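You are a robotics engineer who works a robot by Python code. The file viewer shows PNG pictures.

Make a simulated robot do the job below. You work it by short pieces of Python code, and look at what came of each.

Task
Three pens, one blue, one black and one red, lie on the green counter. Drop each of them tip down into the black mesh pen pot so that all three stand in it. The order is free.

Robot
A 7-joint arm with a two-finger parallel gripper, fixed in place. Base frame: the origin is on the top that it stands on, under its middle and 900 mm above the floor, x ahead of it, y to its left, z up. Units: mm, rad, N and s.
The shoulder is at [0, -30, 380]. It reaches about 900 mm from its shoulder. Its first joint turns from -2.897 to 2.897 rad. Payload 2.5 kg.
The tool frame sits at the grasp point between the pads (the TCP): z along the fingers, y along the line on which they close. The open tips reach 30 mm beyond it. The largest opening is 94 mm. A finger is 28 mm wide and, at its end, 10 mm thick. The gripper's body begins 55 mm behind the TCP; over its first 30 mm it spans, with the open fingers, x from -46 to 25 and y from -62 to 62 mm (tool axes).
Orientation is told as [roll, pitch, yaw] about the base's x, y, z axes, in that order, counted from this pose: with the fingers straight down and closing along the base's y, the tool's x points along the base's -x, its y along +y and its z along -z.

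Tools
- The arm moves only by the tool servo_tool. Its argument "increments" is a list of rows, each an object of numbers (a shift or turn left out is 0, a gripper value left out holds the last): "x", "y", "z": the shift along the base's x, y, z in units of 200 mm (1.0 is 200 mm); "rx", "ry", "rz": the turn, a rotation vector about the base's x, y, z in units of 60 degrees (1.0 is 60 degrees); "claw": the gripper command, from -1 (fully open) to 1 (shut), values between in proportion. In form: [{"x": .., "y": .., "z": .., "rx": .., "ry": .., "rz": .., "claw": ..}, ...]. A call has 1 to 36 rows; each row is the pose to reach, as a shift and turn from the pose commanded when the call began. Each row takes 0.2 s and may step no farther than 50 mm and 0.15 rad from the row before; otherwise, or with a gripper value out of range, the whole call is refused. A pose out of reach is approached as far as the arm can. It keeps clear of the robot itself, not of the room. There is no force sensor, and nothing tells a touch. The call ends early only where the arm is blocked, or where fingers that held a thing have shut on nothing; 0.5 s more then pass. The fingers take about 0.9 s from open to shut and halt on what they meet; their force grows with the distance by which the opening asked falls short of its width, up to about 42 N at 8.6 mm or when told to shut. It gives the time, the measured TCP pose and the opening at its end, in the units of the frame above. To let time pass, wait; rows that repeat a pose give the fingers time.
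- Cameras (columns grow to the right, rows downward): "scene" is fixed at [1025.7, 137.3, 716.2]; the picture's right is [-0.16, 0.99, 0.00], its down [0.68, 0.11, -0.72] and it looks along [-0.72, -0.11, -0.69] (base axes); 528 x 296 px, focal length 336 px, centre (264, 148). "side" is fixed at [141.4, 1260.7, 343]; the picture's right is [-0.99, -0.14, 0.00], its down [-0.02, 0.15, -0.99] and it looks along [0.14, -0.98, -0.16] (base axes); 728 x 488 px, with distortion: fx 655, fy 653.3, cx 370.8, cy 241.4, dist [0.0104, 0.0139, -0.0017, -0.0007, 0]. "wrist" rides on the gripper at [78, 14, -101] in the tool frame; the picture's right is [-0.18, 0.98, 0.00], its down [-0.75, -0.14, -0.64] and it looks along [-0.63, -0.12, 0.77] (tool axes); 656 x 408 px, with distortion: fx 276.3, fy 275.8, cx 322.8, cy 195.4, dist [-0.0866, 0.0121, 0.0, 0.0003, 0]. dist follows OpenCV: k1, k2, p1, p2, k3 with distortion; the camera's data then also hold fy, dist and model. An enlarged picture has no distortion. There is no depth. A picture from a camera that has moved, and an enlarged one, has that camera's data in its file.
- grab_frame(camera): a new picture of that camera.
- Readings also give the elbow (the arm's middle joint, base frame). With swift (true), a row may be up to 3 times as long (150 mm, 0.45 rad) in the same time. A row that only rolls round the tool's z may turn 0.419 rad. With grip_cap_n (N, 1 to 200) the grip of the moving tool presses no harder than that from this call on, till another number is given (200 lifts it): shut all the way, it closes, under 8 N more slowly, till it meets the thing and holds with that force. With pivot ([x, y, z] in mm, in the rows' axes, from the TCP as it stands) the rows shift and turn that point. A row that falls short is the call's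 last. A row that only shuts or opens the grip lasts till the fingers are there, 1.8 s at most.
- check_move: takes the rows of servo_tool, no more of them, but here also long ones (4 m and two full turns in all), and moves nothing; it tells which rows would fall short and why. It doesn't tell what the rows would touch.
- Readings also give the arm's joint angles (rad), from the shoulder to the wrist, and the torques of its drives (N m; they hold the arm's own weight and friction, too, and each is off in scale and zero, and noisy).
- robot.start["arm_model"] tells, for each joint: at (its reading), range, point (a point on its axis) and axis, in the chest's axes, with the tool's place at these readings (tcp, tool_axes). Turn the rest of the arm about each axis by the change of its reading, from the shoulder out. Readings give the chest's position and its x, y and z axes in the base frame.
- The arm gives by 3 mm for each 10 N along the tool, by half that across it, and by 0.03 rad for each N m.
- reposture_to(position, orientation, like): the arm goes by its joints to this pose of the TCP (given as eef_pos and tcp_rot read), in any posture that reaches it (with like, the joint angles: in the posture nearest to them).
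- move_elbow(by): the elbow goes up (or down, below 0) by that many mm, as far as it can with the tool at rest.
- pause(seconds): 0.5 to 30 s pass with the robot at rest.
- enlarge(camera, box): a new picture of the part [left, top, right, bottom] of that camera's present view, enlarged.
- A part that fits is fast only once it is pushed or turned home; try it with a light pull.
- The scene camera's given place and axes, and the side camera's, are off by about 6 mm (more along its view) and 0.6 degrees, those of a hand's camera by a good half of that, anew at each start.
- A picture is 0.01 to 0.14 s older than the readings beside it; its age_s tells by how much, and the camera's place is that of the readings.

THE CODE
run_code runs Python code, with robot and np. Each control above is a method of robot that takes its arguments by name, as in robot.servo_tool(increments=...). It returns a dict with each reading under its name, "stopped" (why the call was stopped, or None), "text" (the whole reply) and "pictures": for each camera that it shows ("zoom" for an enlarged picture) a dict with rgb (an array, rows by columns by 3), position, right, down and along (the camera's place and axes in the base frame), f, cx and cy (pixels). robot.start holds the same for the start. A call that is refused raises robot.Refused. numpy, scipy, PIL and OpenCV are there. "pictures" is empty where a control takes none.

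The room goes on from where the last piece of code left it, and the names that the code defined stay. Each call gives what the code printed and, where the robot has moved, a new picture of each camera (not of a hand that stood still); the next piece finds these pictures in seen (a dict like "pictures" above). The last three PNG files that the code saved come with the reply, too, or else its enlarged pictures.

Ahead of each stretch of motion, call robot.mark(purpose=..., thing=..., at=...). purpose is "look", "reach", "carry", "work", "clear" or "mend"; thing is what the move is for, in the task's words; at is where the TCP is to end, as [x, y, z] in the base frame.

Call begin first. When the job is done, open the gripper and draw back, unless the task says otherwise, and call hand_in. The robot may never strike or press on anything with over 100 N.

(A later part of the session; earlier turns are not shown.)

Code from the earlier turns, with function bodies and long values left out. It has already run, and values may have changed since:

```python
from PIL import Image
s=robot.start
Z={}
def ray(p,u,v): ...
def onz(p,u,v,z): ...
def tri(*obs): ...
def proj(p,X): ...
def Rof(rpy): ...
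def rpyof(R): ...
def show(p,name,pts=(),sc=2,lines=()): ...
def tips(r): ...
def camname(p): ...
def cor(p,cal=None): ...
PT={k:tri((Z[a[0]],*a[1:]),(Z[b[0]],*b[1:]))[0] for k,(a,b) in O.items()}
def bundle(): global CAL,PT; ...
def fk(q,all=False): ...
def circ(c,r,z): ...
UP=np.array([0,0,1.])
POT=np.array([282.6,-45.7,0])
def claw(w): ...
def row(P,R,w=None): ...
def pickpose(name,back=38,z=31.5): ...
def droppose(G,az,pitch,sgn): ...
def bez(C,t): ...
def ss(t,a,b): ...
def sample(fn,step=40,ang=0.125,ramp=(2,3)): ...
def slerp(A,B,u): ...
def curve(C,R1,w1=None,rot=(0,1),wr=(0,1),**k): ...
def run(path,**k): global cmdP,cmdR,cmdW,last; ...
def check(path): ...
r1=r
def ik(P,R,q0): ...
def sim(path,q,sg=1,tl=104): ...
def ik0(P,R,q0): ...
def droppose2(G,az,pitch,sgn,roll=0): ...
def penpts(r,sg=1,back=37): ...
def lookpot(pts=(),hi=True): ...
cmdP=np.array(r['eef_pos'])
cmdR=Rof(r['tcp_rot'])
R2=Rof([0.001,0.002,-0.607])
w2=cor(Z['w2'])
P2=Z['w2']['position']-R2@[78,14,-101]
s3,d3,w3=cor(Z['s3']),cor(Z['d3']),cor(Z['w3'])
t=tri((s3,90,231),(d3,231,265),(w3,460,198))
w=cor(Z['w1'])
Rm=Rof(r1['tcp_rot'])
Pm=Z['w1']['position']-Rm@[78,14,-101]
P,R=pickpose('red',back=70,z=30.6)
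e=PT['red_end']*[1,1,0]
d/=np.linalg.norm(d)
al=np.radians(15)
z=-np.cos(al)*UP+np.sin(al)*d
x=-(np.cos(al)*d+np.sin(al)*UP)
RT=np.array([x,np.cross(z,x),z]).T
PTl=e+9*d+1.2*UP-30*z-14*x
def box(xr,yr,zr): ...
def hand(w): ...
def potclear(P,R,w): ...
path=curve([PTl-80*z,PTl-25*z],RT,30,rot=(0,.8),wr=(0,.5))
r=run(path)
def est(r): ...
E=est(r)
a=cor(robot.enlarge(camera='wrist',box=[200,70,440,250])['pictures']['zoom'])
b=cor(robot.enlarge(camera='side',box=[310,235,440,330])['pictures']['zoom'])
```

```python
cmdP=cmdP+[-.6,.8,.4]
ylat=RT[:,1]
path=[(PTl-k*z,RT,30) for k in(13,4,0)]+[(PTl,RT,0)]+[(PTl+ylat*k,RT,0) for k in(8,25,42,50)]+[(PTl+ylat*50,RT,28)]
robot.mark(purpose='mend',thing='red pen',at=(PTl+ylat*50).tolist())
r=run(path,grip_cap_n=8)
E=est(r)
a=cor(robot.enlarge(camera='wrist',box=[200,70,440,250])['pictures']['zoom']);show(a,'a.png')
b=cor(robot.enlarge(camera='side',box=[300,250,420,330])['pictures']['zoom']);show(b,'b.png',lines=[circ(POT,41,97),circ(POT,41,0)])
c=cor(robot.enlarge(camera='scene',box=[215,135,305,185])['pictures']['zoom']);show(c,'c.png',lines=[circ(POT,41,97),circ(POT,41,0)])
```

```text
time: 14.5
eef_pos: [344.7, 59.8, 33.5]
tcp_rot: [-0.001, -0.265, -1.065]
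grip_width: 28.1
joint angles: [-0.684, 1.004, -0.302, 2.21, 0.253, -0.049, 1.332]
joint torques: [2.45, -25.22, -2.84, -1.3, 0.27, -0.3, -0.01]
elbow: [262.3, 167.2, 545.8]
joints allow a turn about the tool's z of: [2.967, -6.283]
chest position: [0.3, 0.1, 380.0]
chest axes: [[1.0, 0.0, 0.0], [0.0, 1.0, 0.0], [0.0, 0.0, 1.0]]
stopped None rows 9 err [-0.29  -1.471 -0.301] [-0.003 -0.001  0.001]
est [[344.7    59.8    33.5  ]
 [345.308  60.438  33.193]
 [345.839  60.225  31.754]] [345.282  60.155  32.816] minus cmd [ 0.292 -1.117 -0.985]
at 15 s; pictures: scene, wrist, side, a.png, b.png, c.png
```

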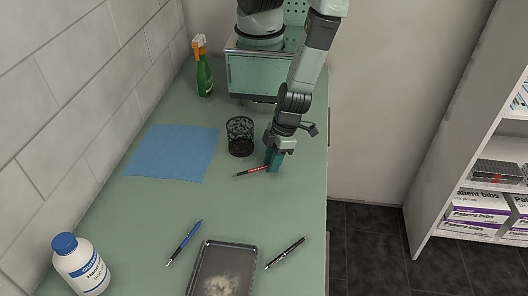

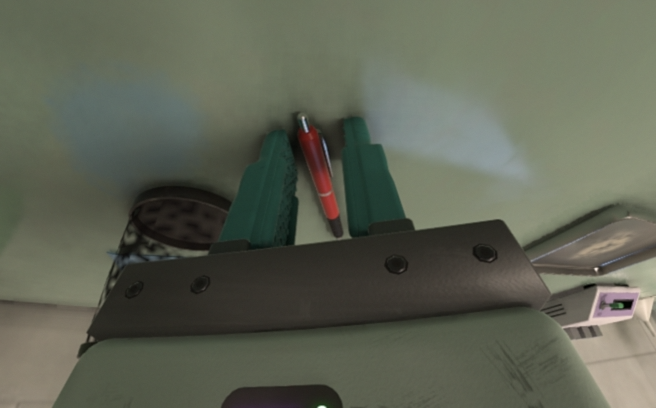

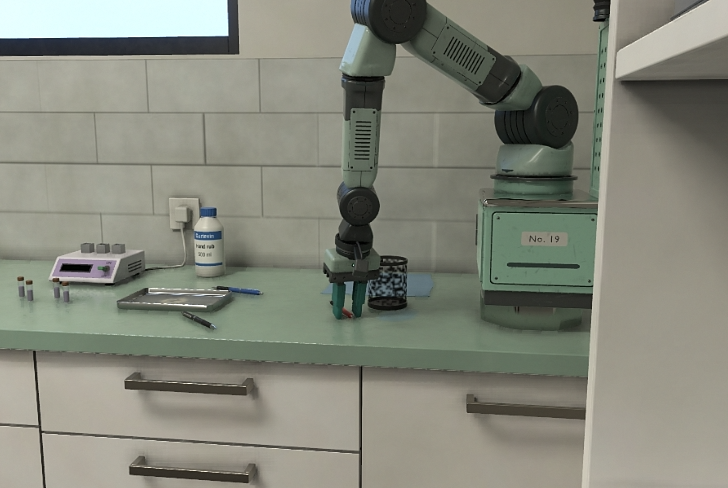

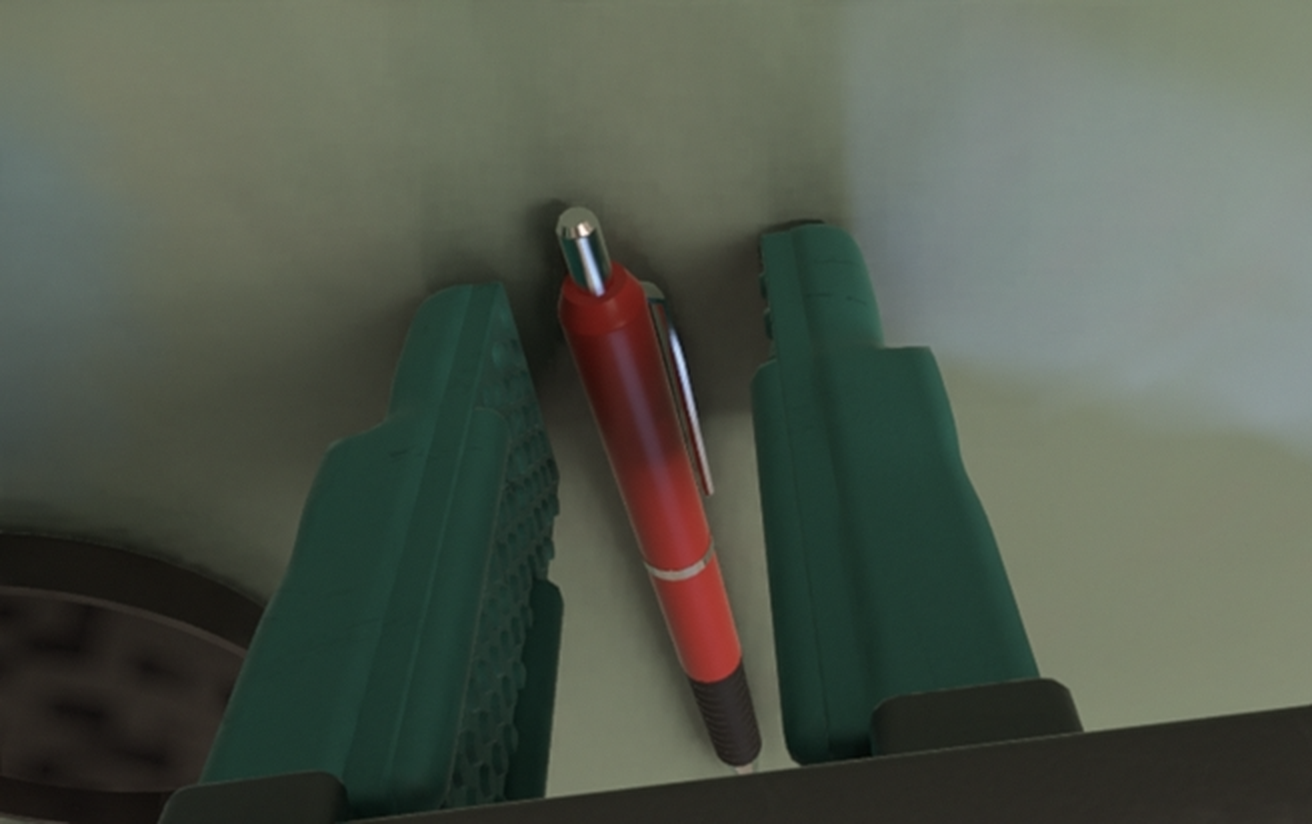

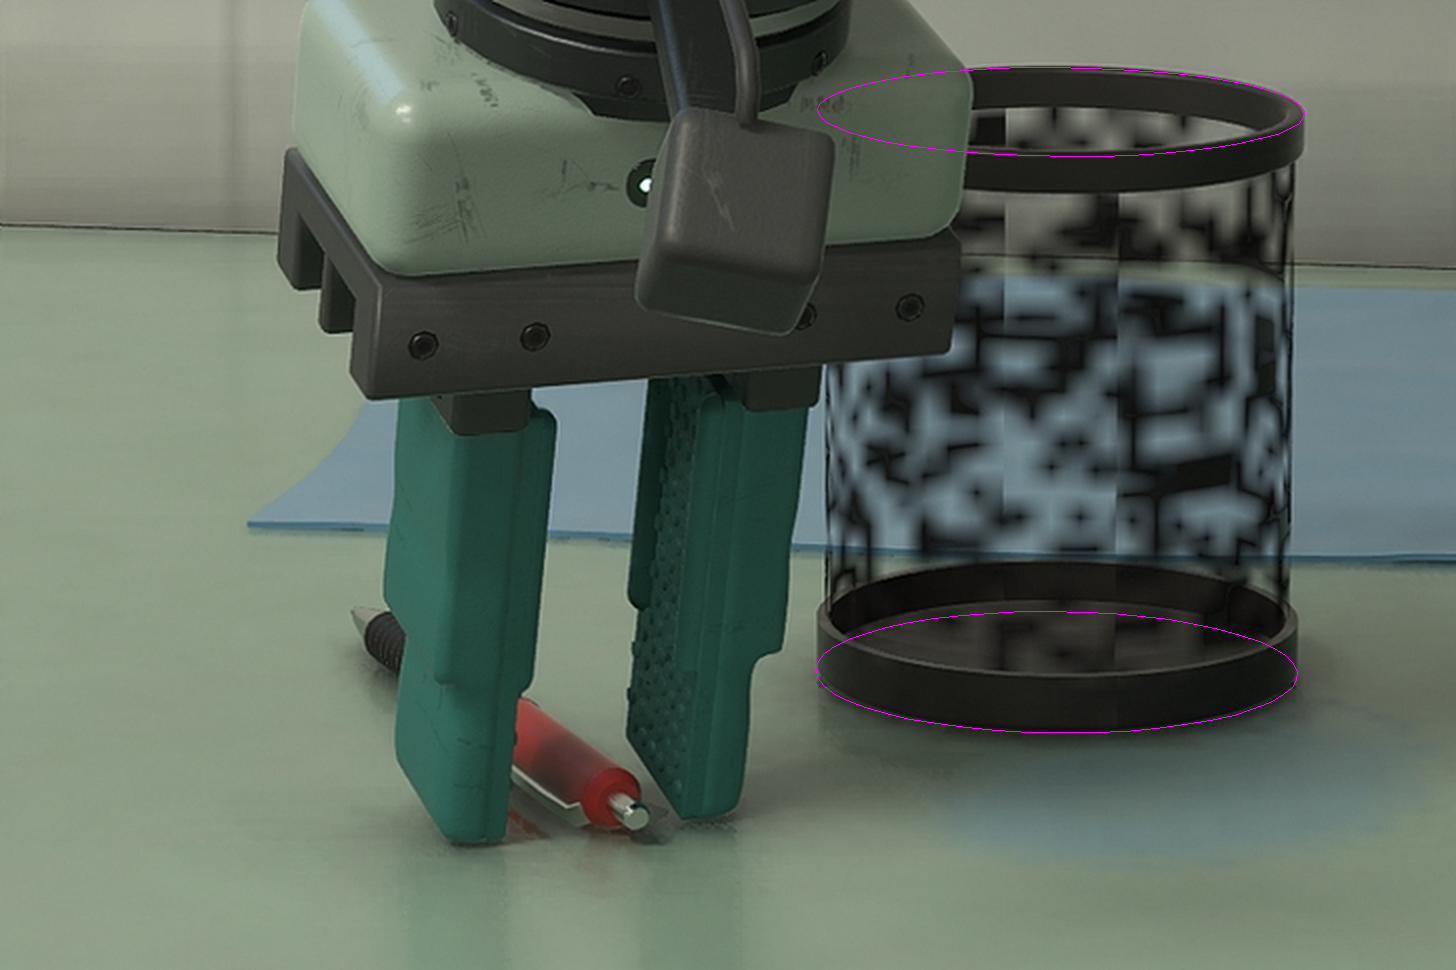

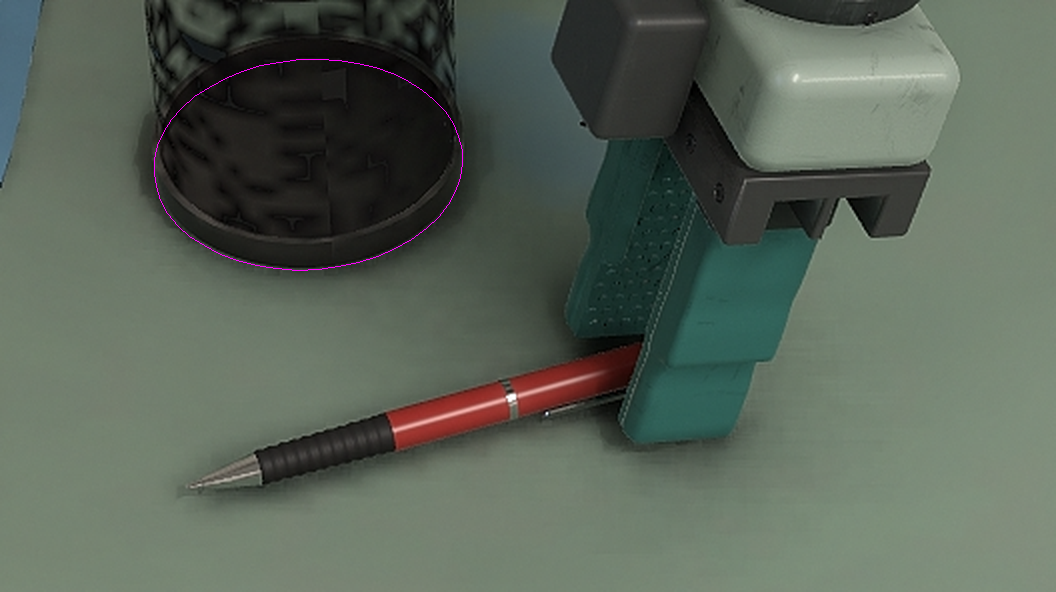

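```python
t=tri((c,185/2,489/2),(b,349/2,608/2));e=tri((a,577/2,221/2),(b,637/2,819/2));print(t,e)
PT['red_tip'],PT['red_end']=t[0],e[0]
d=(t[0]-e[0]);print(np.linalg.norm(d));d/=np.linalg.norm(d)
for n,u,v,zz in[('clip',542,417,2),('band',510,398,5),('grip',392,431,5)]: print(n,(onz(c,u/2,v/2,zz)-e[0])@d)
P,R=pickpose('red',back=68,z=30.8);print(P,rpyof(R))
path=curve([cmdP+d*10+[0,0,5],P-d*10+[0,0,7],P],R,28,step=22,ang=.1,ramp=(1,2))
print([potclear(*p) for p in path])
robot.mark(purpose='mend',thing='red pen',at=P.tolist())
r=run(path+[(P,R,0)],grip_cap_n=10)
E=est(r)
a=robot.enlarge(camera='wrist',box=[230,70,410,185])['pictures']['zoom']
b=robot.enlarge(camera='side',box=[290,270,390,330])['pictures']['zoom']
c=robot.enlarge(camera='scene',box=[215,140,295,185])['pictures']['zoom']
```

```text
(array([406.424, -50.894,   5.167]), [0.0, 0.0]) (array([335.428,  73.211,   4.592]), [0.3, 0.3])
142.97783057409782
clip 52.608665534297415
band 58.72955794555612
grip 89.74747738185327
[369.194  14.187  30.8  ] [ 0.     0.    -1.051]
[(np.float64(30.6), np.float64(3.7)), (np.float64(20.5), np.float64(5.1)), (np.float64(15.6), np.float64(4.9)), (np.float64(15.0), np.float64(3.3)), (np.float64(14.9), np.float64(0.8))]
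time: 17.7
eef_pos: [368.2, 13.8, 31.2]
tcp_rot: [0.0, -0.001, -1.054]
grip_width: 8.8
joint angles: [-0.122, 0.965, -0.003, 2.138, 0.042, 0.038, 1.133]
joint torques: [1.83, -25.07, -1.54, -1.63, 0.14, -0.07, -0.05]
elbow: [320.0, 7.4, 558.1]
joints allow a turn about the tool's z of: [3.142, -5.585]
chest position: [0.3, 0.1, 380.0]
chest axes: [[1.0, 0.0, 0.0], [0.0, 1.0, 0.0], [0.0, 0.0, 1.0]]
stopped None rows 6 err [-0.994 -0.387  0.4  ] [-0.001 -0.    -0.003]
est [[368.2    13.8    31.2  ]
 [369.07   14.066  30.001]
 [369.357  13.233  28.878]] [368.876  13.7    30.026] minus cmd [-0.318 -0.487 -0.774]
at 18 s; pictures: scene, wrist, side, 050_zoom.png, 051_zoom.png, 052_zoom.png
```

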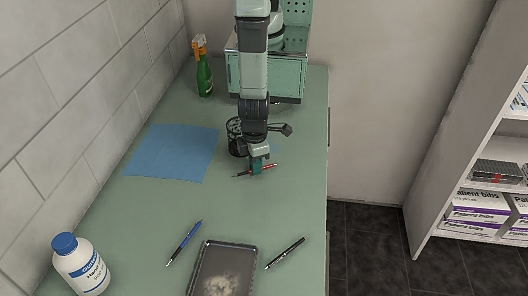

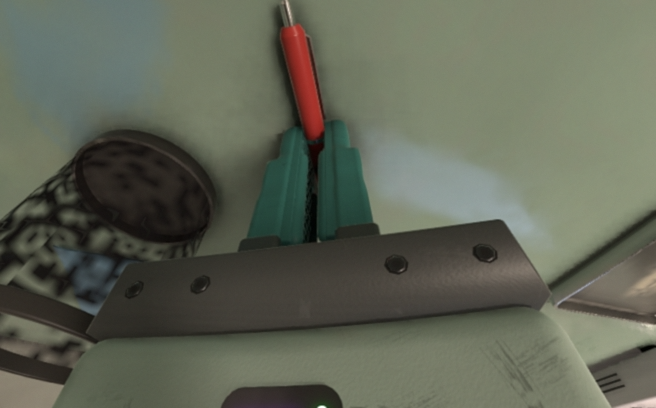

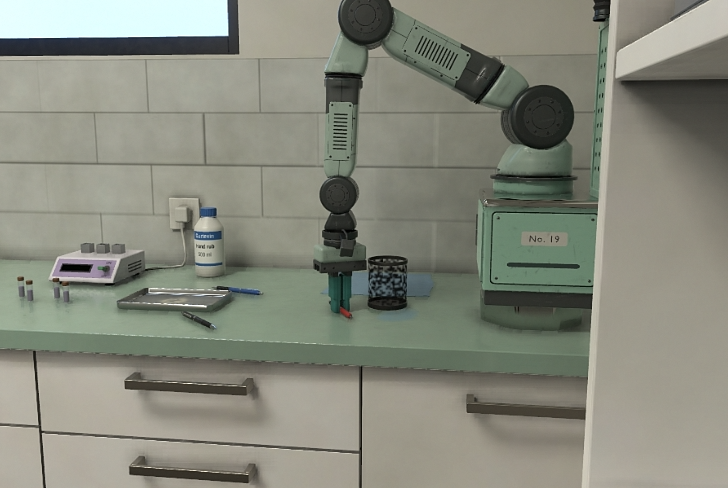

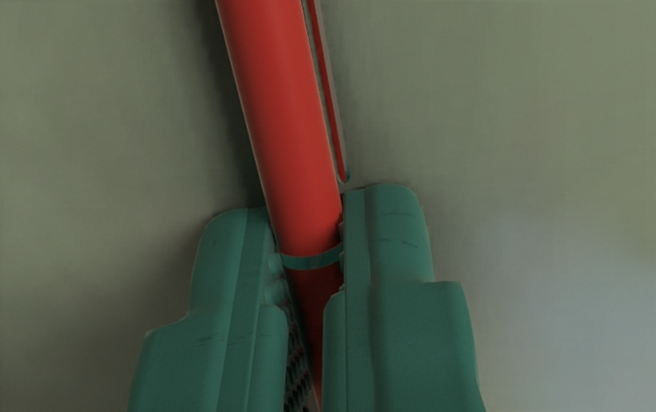

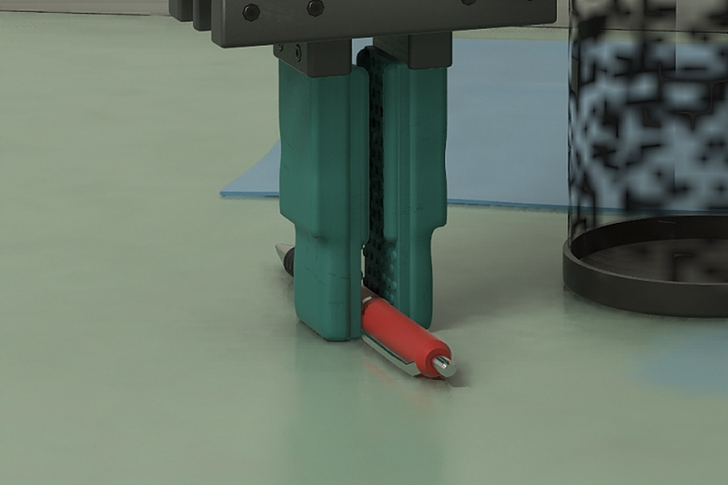

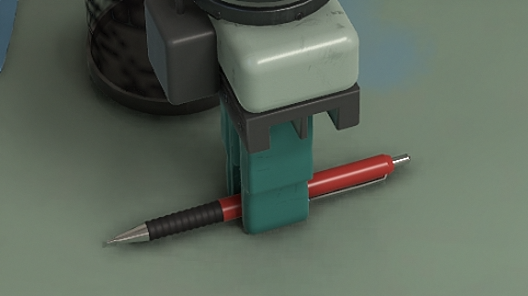

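```python
D,DR=droppose2(POT+[-8,3,110],150,17,-1,0);print(D,'tip',D+DR@[-74,0,25]-POT,potclear(D,DR,26))
robot.mark(purpose='carry',thing='red pen',at=D.tolist())
a0=a
r=run([(P+[0,0,8],R,None),(P+[2,-1,28],R,None),(P+[4,-2,42],R,None)])
a=robot.enlarge(camera='wrist',box=[230,70,410,185])['pictures']['zoom']
Image.fromarray(np.hstack([a0['rgb'][:,150:500],a['rgb'][:,150:500]])).save('a.png')
b=robot.enlarge(camera='side',box=[290,255,390,315])['pictures']['zoom'];Image.fromarray(b['rgb']).save('b.png')
A=D+78*DR[:,0];P0=cmdP.copy()
path=curve([P0+[10,-5,70],A+[70,-10,25],A],DR,rot=(0,.97),ang=.135)
sim(path+[(D,DR,None)],r['joint angles'],-1,74);print([potclear(p[0],p[1],9)[0] for p in path]);check(path+[(D,DR,None)])
```

```text
[295.719 -54.893 117.455] tip [11.151 -8.057 39.38 ] (np.float64(6.3), np.float64(89.5))
time: 18.8
eef_pos: [373.6, 11.6, 72.0]
tcp_rot: [0.002, -0.001, -1.054]
grip_width: 8.8
joint angles: [-0.12, 0.846, -0.009, 2.173, 0.045, 0.122, 1.122]
joint torques: [1.29, -24.91, -1.33, -2.03, 0.22, -0.01, 0.0]
elbow: [295.8, 4.4, 593.1]
joints allow a turn about the tool's z of: [2.967, -5.411]
chest position: [0.3, 0.1, 380.0]
chest axes: [[1.0, 0.0, 0.0], [0.0, 1.0, 0.0], [0.0, 0.0, 1.0]]
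stopped None rows 3 err [ 0.406 -0.587 -0.8  ] [ 0.    -0.002 -0.003]
[374.  11.  85.] [-0.1   0.81  0.    2.17  0.05  0.17  1.1 ] tip [411. -53.  59.] cam [343.  95. 191.] wr [376.   9. 290.]
[375.   7. 104.] [-0.03  0.77  0.04  2.16  0.12  0.27  0.96] tip [411. -55.  73.] cam [346.  85. 215.] wr [386.  -5. 308.]
[372.   1. 122.] [0.03 0.74 0.05 2.11 0.24 0.44 0.77] tip [409. -56.  83.] cam [350.  68. 242.] wr [402. -27. 323.]
[369.  -5. 137.] [0.08 0.74 0.04 2.06 0.3  0.61 0.62] tip [404. -57.  90.] cam [355.  51. 263.] wr [417. -48. 332.]
[365. -11. 149.] [0.11 0.75 0.03 2.01 0.34 0.77 0.52] tip [398. -57.  95.] cam [359.  34. 280.] wr [431. -67. 334.]
[360. -16. 159.] [0.13 0.78 0.01 1.95 0.35 0.93 0.44] tip [390. -56.  99.] cam [364.  17. 294.] wr [444. -85. 333.]
[354. -22. 168.] [0.16 0.81 0.01 1.9  0.35 1.08 0.38] tip [380. -55. 103.] cam [369.   1. 305.] wr [ 456. -101.  328.]
[348. -27. 177.] [0.18 0.84 0.   1.85 0.34 1.21 0.32] tip [369. -53. 106.] cam [373. -16. 313.] wr [ 465. -114.  320.]
[340. -32. 184.] [0.2  0.88 0.   1.8  0.33 1.34 0.27] tip [356. -51. 110.] cam [376. -31. 318.] wr [ 473. -125.  309.]
[330. -37. 190.] [0.22 0.92 0.   1.77 0.32 1.46 0.22] tip [340. -49. 114.] cam [378. -45. 321.] wr [ 477. -134.  295.]
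[317. -41. 195.] [0.23 0.96 0.   1.76 0.3  1.56 0.17] tip [321. -47. 117.] cam [376. -58. 320.] wr [ 476. -140.  279.]
[302. -44. 197.] [0.24 0.99 0.   1.77 0.28 1.61 0.12] tip [301. -45. 119.] cam [369. -67. 316.] wr [ 468. -143.  264.]
[285. -44. 195.] [0.24 0.99 0.   1.81 0.27 1.6  0.09] tip [283. -43. 117.] cam [356. -69. 312.] wr [ 455. -142.  255.]
[276. -43. 192.] [ 0.24  0.99 -0.    1.85  0.27  1.57  0.08] tip [274. -42. 114.] cam [347. -68. 309.] wr [ 446. -142.  252.]
[296. -55. 117.] [ 0.25  1.2  -0.    1.66  0.26  1.55  0.07] tip [293. -54.  39.] cam [367. -80. 234.] wr [ 465. -153.  177.]
[np.float64(46.3), np.float64(44.9), np.float64(43.7), np.float64(38.9), np.float64(38.0), np.float64(39.2), np.float64(43.6), np.float64(50.4), np.float64(58.3), np.float64(65.8), np.float64(73.0), np.float64(77.6), np.float64(74.8), np.float64(69.6)]
every row is in reach
at 19 s; pictures: scene, wrist, side, a.png, b.png
```

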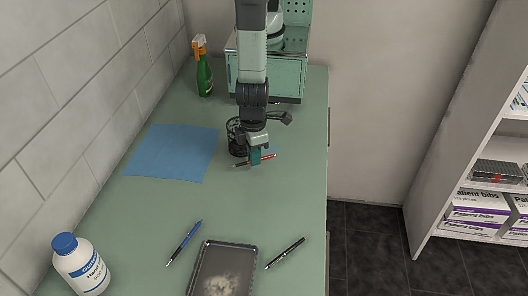

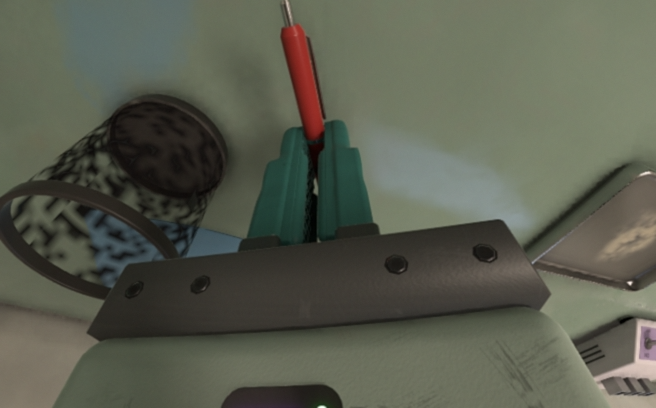

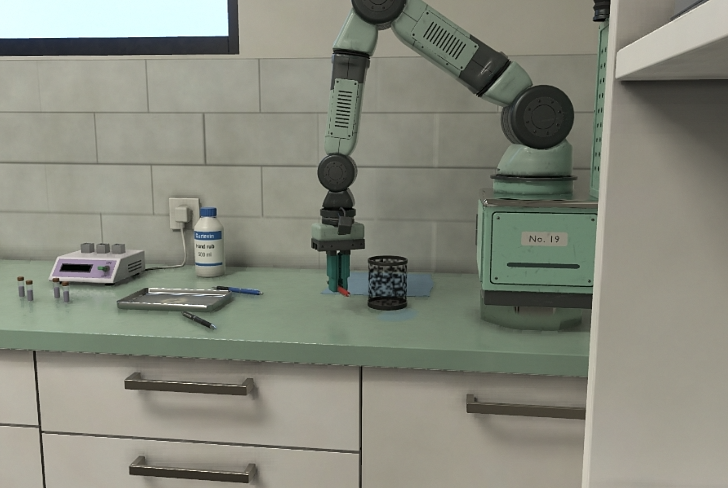

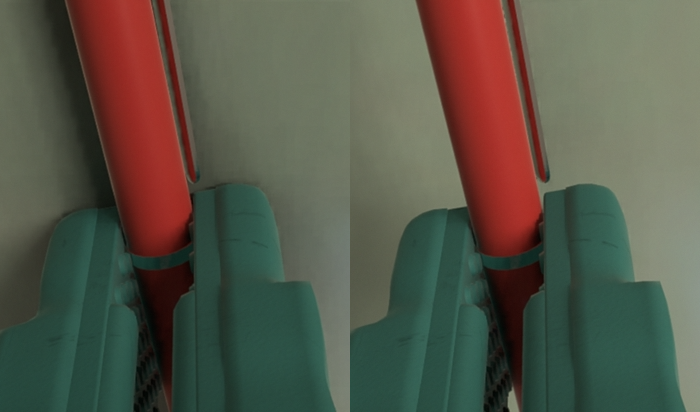

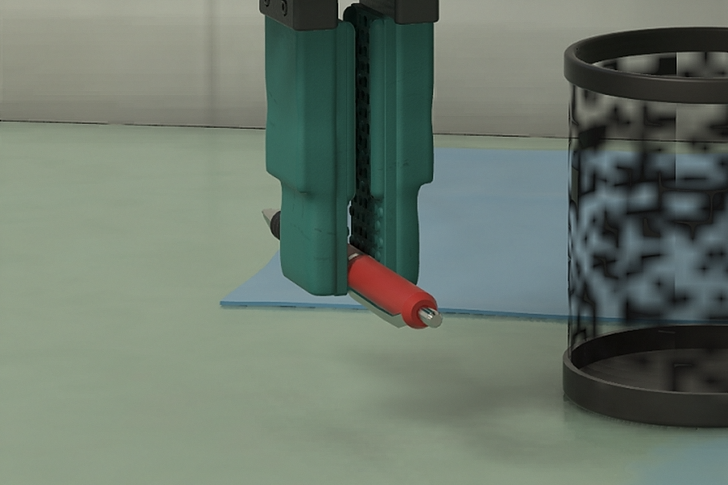

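```python
D,DR=droppose2(POT+[-8,3,113],150,17,-1,0)
A=D+78*DR[:,0];P0=cmdP.copy()
path=curve([P0+[10,-5,70],A+[70,-10,25],A],DR,rot=(0,.97),ang=.135)
r=run(path);E=est(r)
a,b=lookpot(penpts(r,-1,68))
```

```text
time: 21.9
eef_pos: [275.0, -44.5, 193.7]
tcp_rot: [0.007, 1.28, -0.514]
grip_width: 8.8
joint angles: [0.59, 1.054, 0.445, 1.848, 0.037, 1.524, 0.41]
joint torques: [1.89, -27.51, 1.59, -2.28, 0.52, 1.0, 0.03]
elbow: [286.4, -201.5, 531.5]
joints allow a turn about the tool's z of: [3.665, -4.538]
chest position: [0.3, 0.1, 380.0]
chest axes: [[1.0, 0.0, 0.0], [0.0, 1.0, 0.0], [0.0, 0.0, 1.0]]
stopped None rows 14 err [-0.969 -1.01  -1.347] [0.005 0.004 0.003]
est [[275.    -44.5   193.7  ]
 [275.055 -44.027 193.593]
 [276.285 -44.503 192.703]] [275.447 -44.343 193.332] minus cmd [-0.522 -0.853 -1.715]
at 22 s; pictures: scene, wrist, side, a.png, b.png
```

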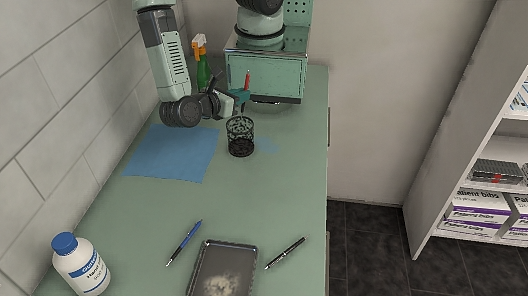

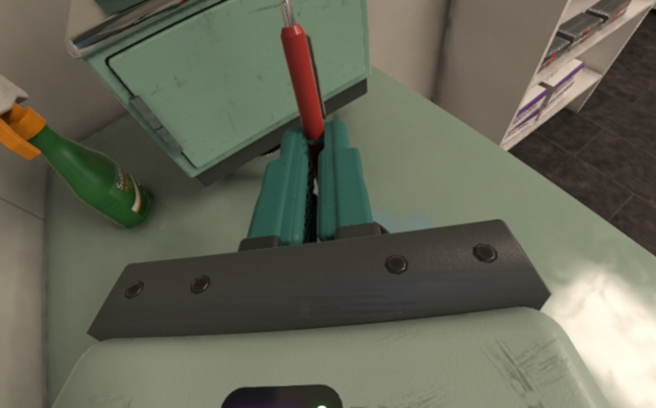

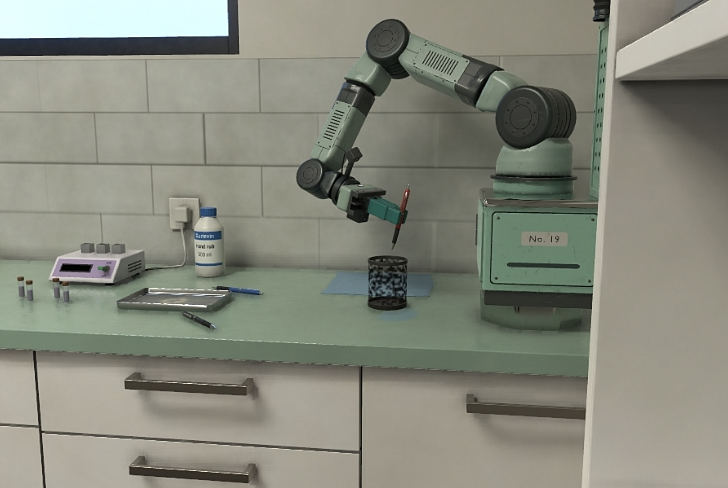

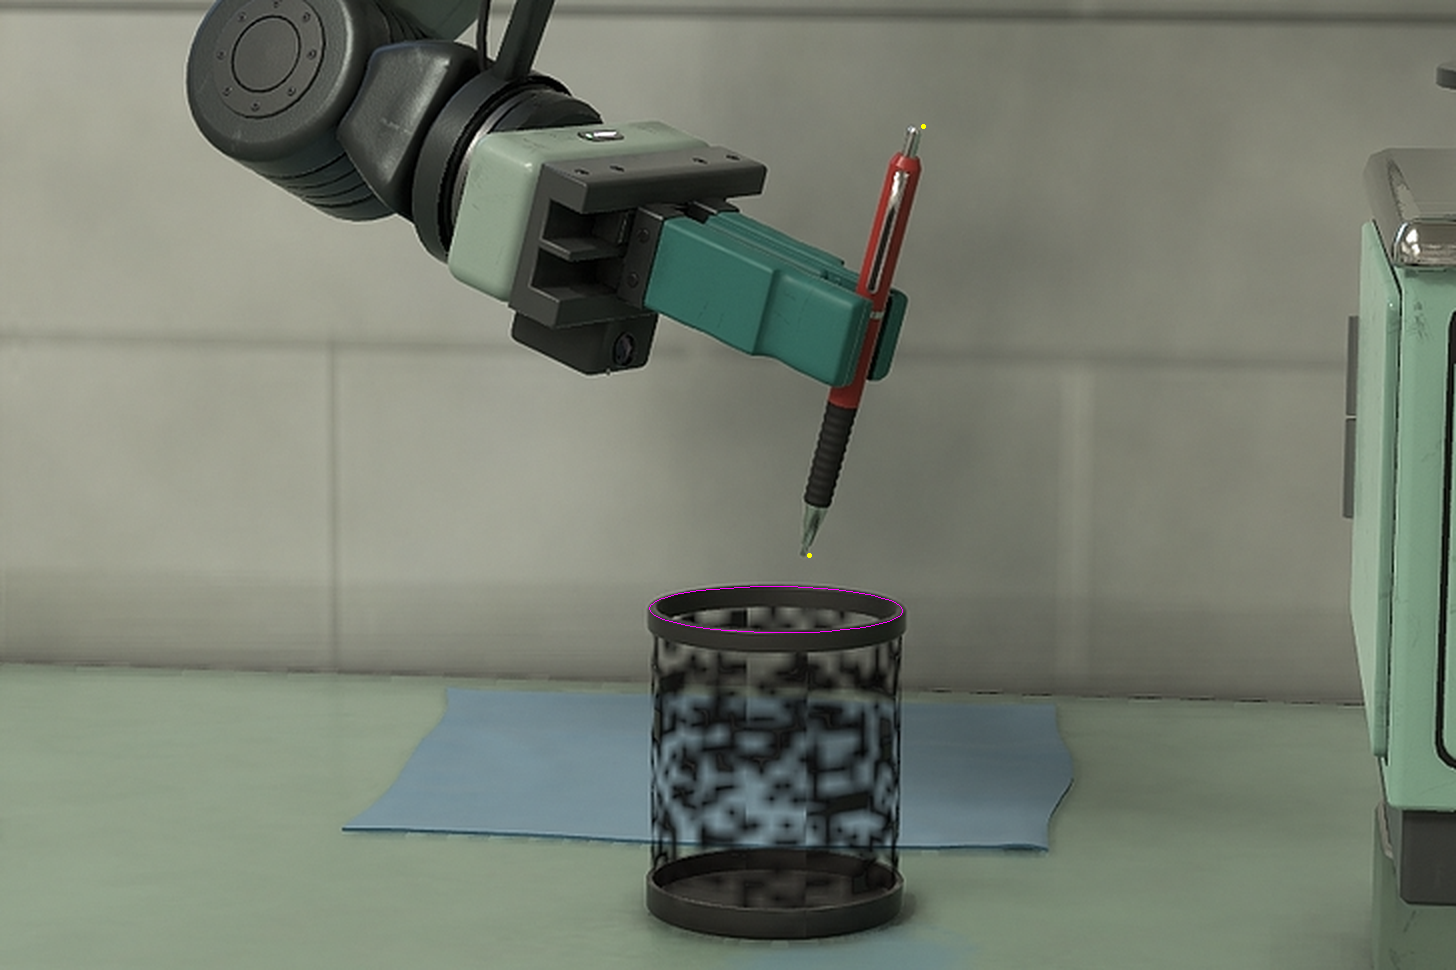

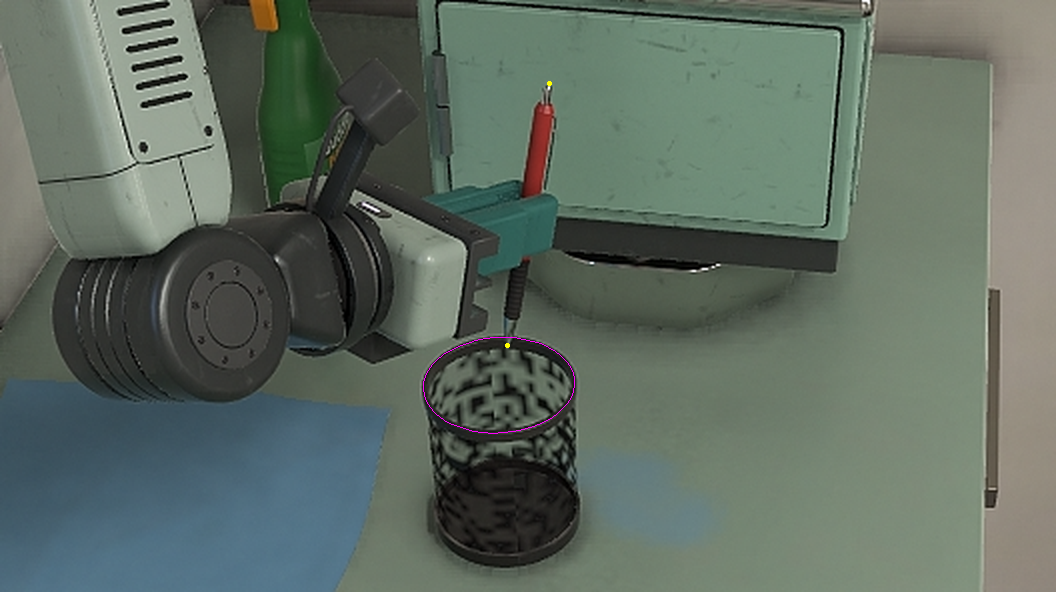

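```python
print(potclear(D-[0,0,1.5],DR,30))
r=run([(D+k*DR[:,0],DR,None) for k in(66,42,20,6,0)])
robot.mark(purpose='clear',thing='red pen',at=D.tolist())
r=run([(D,DR,30)])
a,b=lookpot(hi=False)
```

```text
(np.float64(7.6), np.float64(91.0))
time: 23.3
eef_pos: [295.2, -55.5, 119.4]
tcp_rot: [0.003, 1.277, -0.516]
grip_width: 8.8
joint angles: [0.548, 1.248, 0.386, 1.662, -0.01, 1.518, 0.377]
joint torques: [2.67, -27.92, 1.37, -1.69, 0.61, 1.02, -0.01]
elbow: [311.9, -204.4, 465.3]
joints allow a turn about the tool's z of: [3.665, -4.363]
chest position: [0.3, 0.1, 380.0]
chest axes: [[1.0, 0.0, 0.0], [0.0, 1.0, 0.0], [0.0, 0.0, 1.0]]
stopped None rows 5 err [-0.519 -0.607 -1.055] [0.002 0.002 0.005]
time: 24.1
eef_pos: [295.3, -55.1, 119.6]
tcp_rot: [-0.013, 1.275, -0.533]
grip_width: 30.2
joint angles: [0.546, 1.244, 0.384, 1.665, -0.01, 1.513, 0.38]
joint torques: [1.99, -27.7, 1.13, -1.72, 0.52, 1.04, -0.02]
elbow: [310.2, -203.4, 465.3]
joints allow a turn about the tool's z of: [3.665, -4.363]
chest position: [0.3, 0.1, 380.0]
chest axes: [[1.0, 0.0, 0.0], [0.0, 1.0, 0.0], [0.0, 0.0, 1.0]]
stopped None rows 1 err [-0.419 -0.207 -0.855] [-0.003  0.003  0.003]
at 24 s; pictures: scene, wrist, side, a.png, b.png
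```

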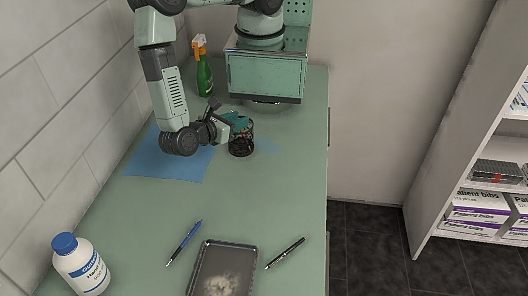

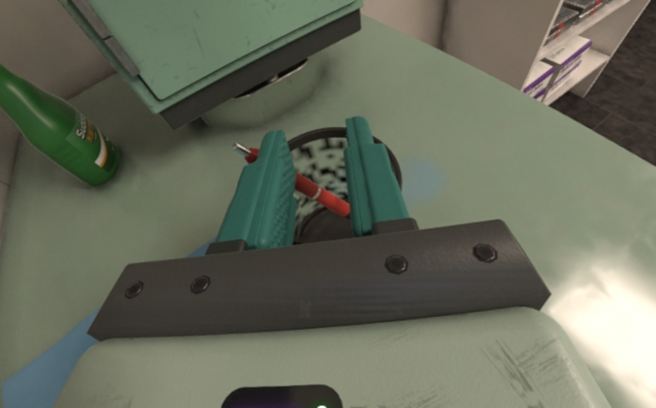

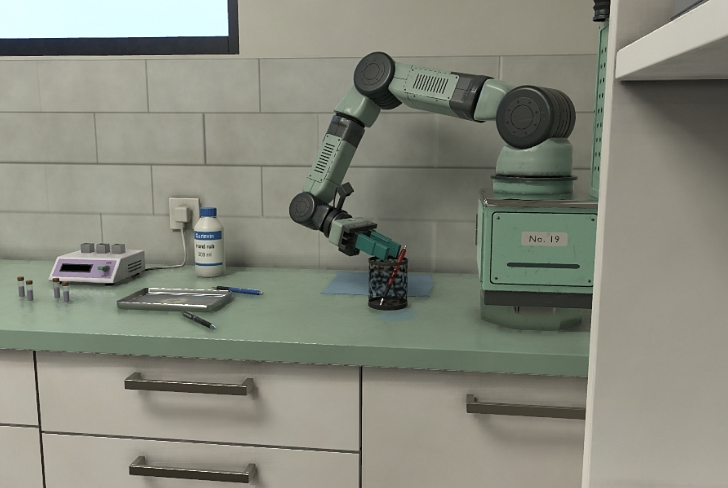

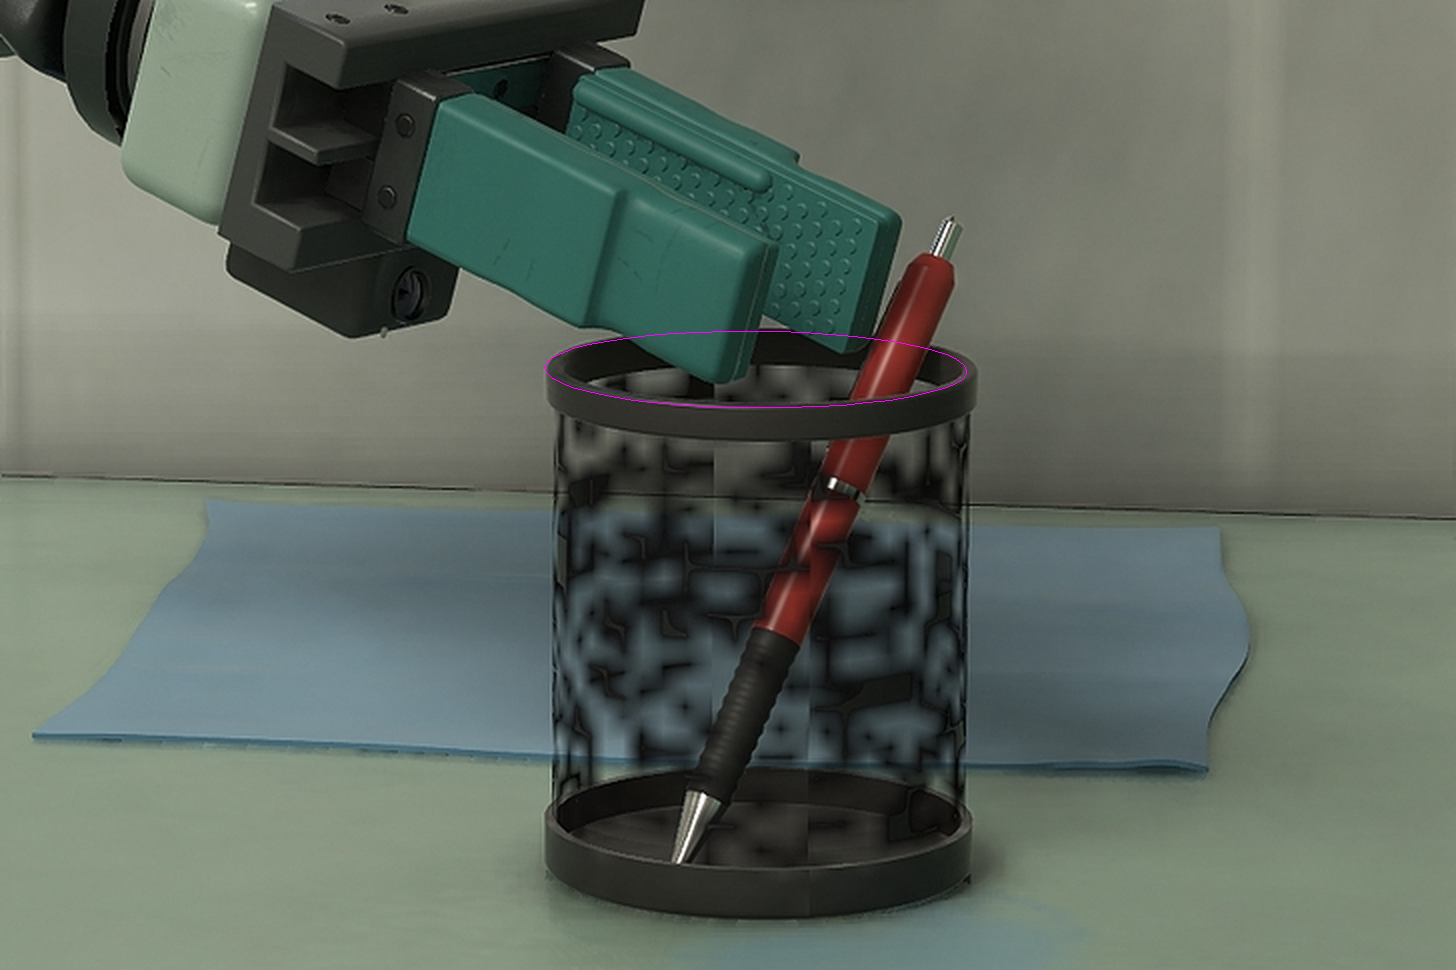

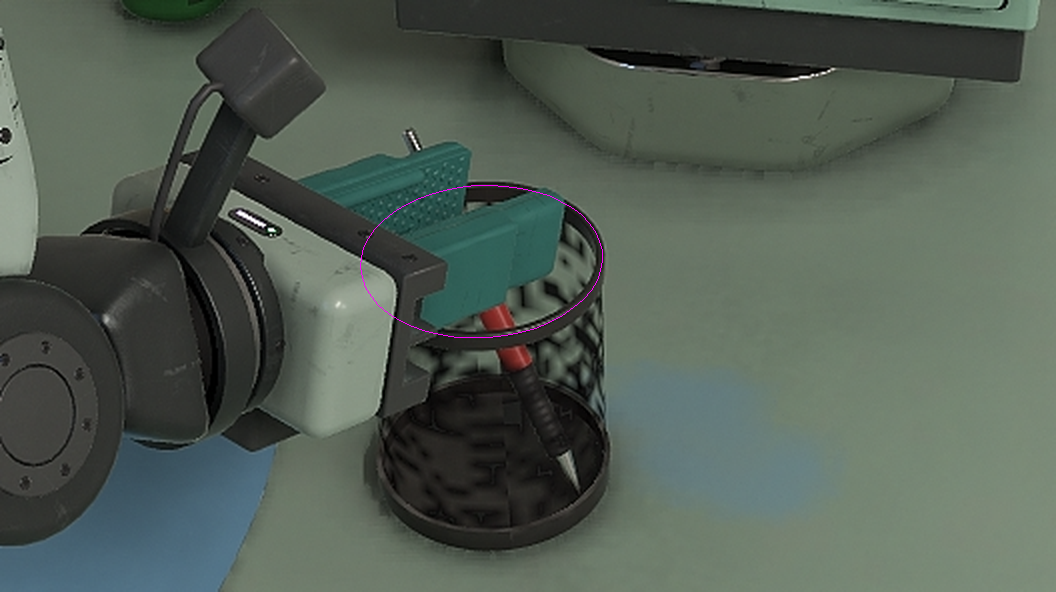

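```python
print('red top',tri((a,953/2,220/2),(b,409/2,130/2)),'red tip',tri((a,672/2,876/2),(b,579/2,494/2)))
print('bottle',tri((cor(s['pictures']['scene']),64,239),(cor(s['pictures']['side']),208,208)))
P,R=pickpose('blue',back=69,z=30.9);print(P,rpyof(R))
path=curve([cmdP-50*cmdR[:,2]+[0,0,50],P+[-40,0,130],P+[0,0,28]],R,30,rot=(.05,.92),ang=.135)
print([potclear(*p)[0] for p in path]);check(path+[(P,R,30)])
robot.mark(purpose='reach',thing='blue pen',at=P.tolist())
r=run(path);E=est(r)
a=cor(robot.enlarge(camera='wrist',box=[170,20,470,225])['pictures']['zoom']);show(a,'a.png',[PT['blue_tip'],PT['blue_end']],lines=[[E*[1,1,0]+[0,0,5]+R@[xx,0,0] for xx in(-14,14)]])
b=cor(robot.enlarge(camera='scene',box=[140,195,230,275])['pictures']['zoom']);show(b,'b.png',[PT['blue_tip'],PT['blue_end']]+tips(r))
```

```text
red top (array([248.032, -76.484, 121.377]), [0.1, 0.1]) red tip (array([294.351, -13.329,   5.817]), [0.2, 0.2])
bottle (array([ 750.679, -275.887,  170.72 ]), [1.5, 1.5])
[ 625.163 -111.964   30.9  ] [ 0.     0.    -0.312]
[np.float64(16.1), np.float64(22.2), np.float64(30.1), np.float64(48.1), np.float64(68.9), np.float64(85.6), np.float64(104.5), np.float64(125.6), np.float64(148.5), np.float64(173.1), np.float64(197.4), np.float64(194.4), np.float64(195.7), np.float64(201.8), np.float64(206.9), np.float64(208.5)]
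every row is in reach
time: 27.8
eef_pos: [625.2, -113.1, 59.0]
tcp_rot: [-0.001, 0.006, -0.31]
grip_width: 30.2
joint angles: [0.265, 1.311, 0.3, 0.984, -0.375, 0.899, 0.368]
joint torques: [1.35, -35.41, 0.13, -5.14, 0.12, -0.18, 0.09]
elbow: [354.7, -113.6, 441.3]
joints allow a turn about the tool's z of: [3.142, -3.665]
chest position: [0.3, 0.1, 380.0]
chest axes: [[1.0, 0.0, 0.0], [0.0, 1.0, 0.0], [0.0, 0.0, 1.0]]
stopped None rows 16 err [ 0.037 -1.136  0.1  ] [0.001 0.006 0.002]
est [[ 625.2   -113.1     59.   ]
 [ 626.456 -112.578   58.398]
 [ 625.913 -111.724   57.248]] [ 625.856 -112.467   58.215] minus cmd [ 0.694 -0.503 -0.685]
at 28 s; pictures: scene, wrist, side, a.png, b.png
```

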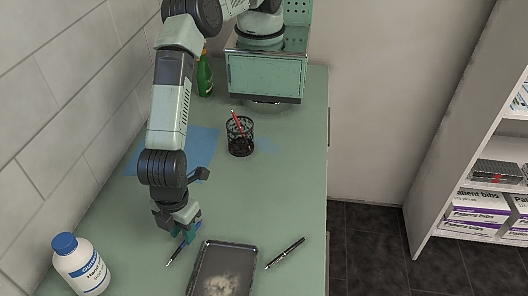

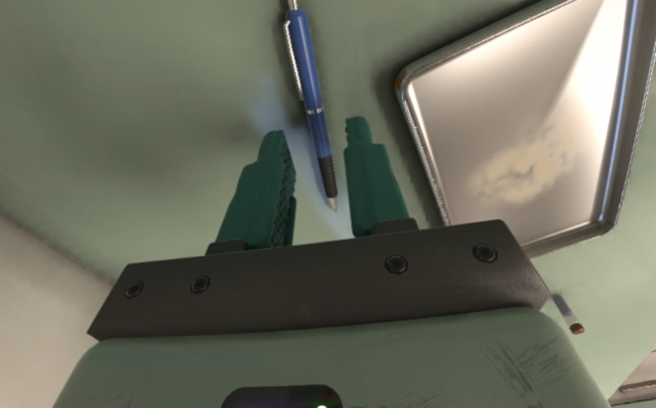

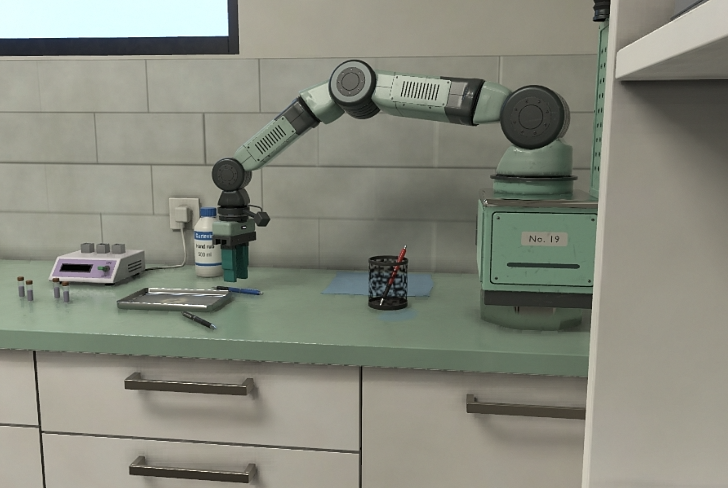

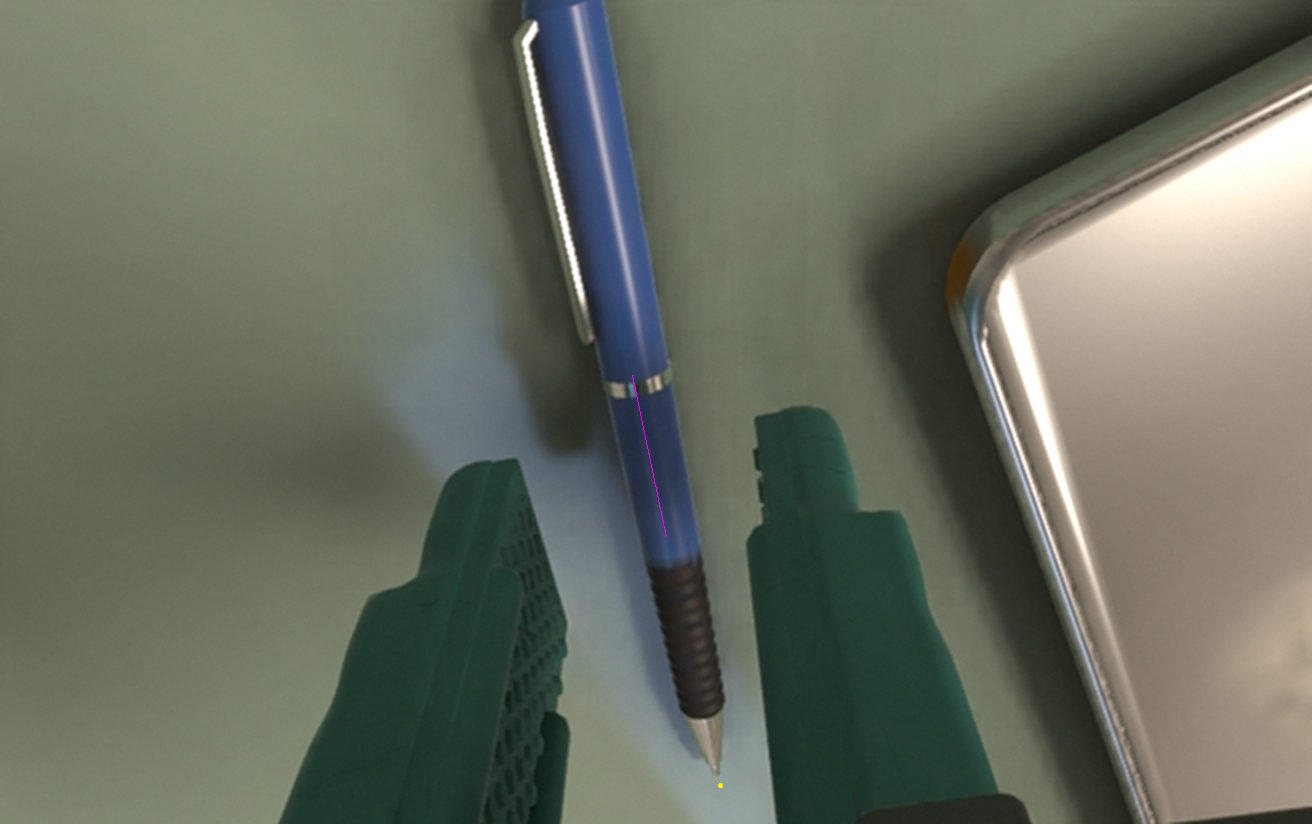

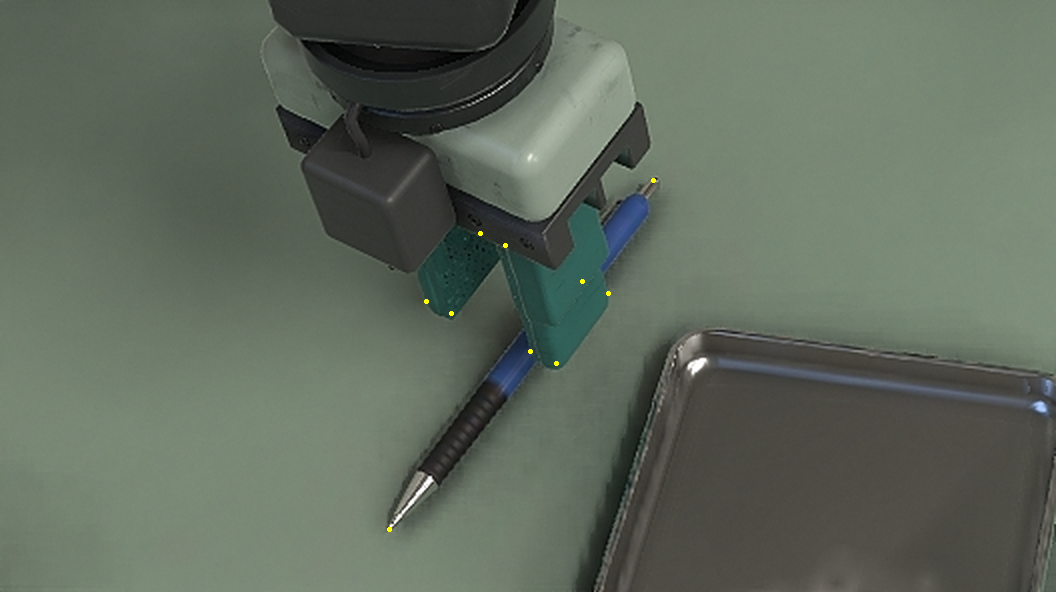

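```python
r=run([(P+[0,0,k],R,30) for k in(14,4,0)]+[(P,R,0)],grip_cap_n=10);E=est(r)
a0=robot.enlarge(camera='wrist',box=[230,70,410,185])['pictures']['zoom'];Image.fromarray(a0['rgb']).save('c.png')
RED=[np.array([294.4,-13.3,5.8]),np.array([248,-76.5,121.4])]
a,b=lookpot(RED,hi=False)
```

```text
time: 30.7
eef_pos: [625.1, -111.9, 30.3]
tcp_rot: [0.001, 0.004, -0.31]
grip_width: 8.9
joint angles: [0.258, 1.37, 0.291, 0.948, -0.377, 0.873, 0.365]
joint torques: [1.78, -35.3, 0.42, -5.1, 0.1, -0.1, -0.01]
elbow: [356.1, -113.5, 416.2]
joints allow a turn about the tool's z of: [3.142, -3.665]
chest position: [0.3, 0.1, 380.0]
chest axes: [[1.0, 0.0, 0.0], [0.0, 1.0, 0.0], [0.0, 0.0, 1.0]]
stopped None rows 4 err [-0.063  0.064 -0.6  ] [0.002 0.004 0.002]
est [[ 625.1   -111.9     30.3  ]
 [ 625.348 -112.537   29.905]
 [ 626.567 -110.694   28.575]] [ 625.671 -111.71    29.593] minus cmd [ 0.509  0.254 -1.307]
at 31 s; pictures: scene, wrist, side, c.png, a.png, b.png
```

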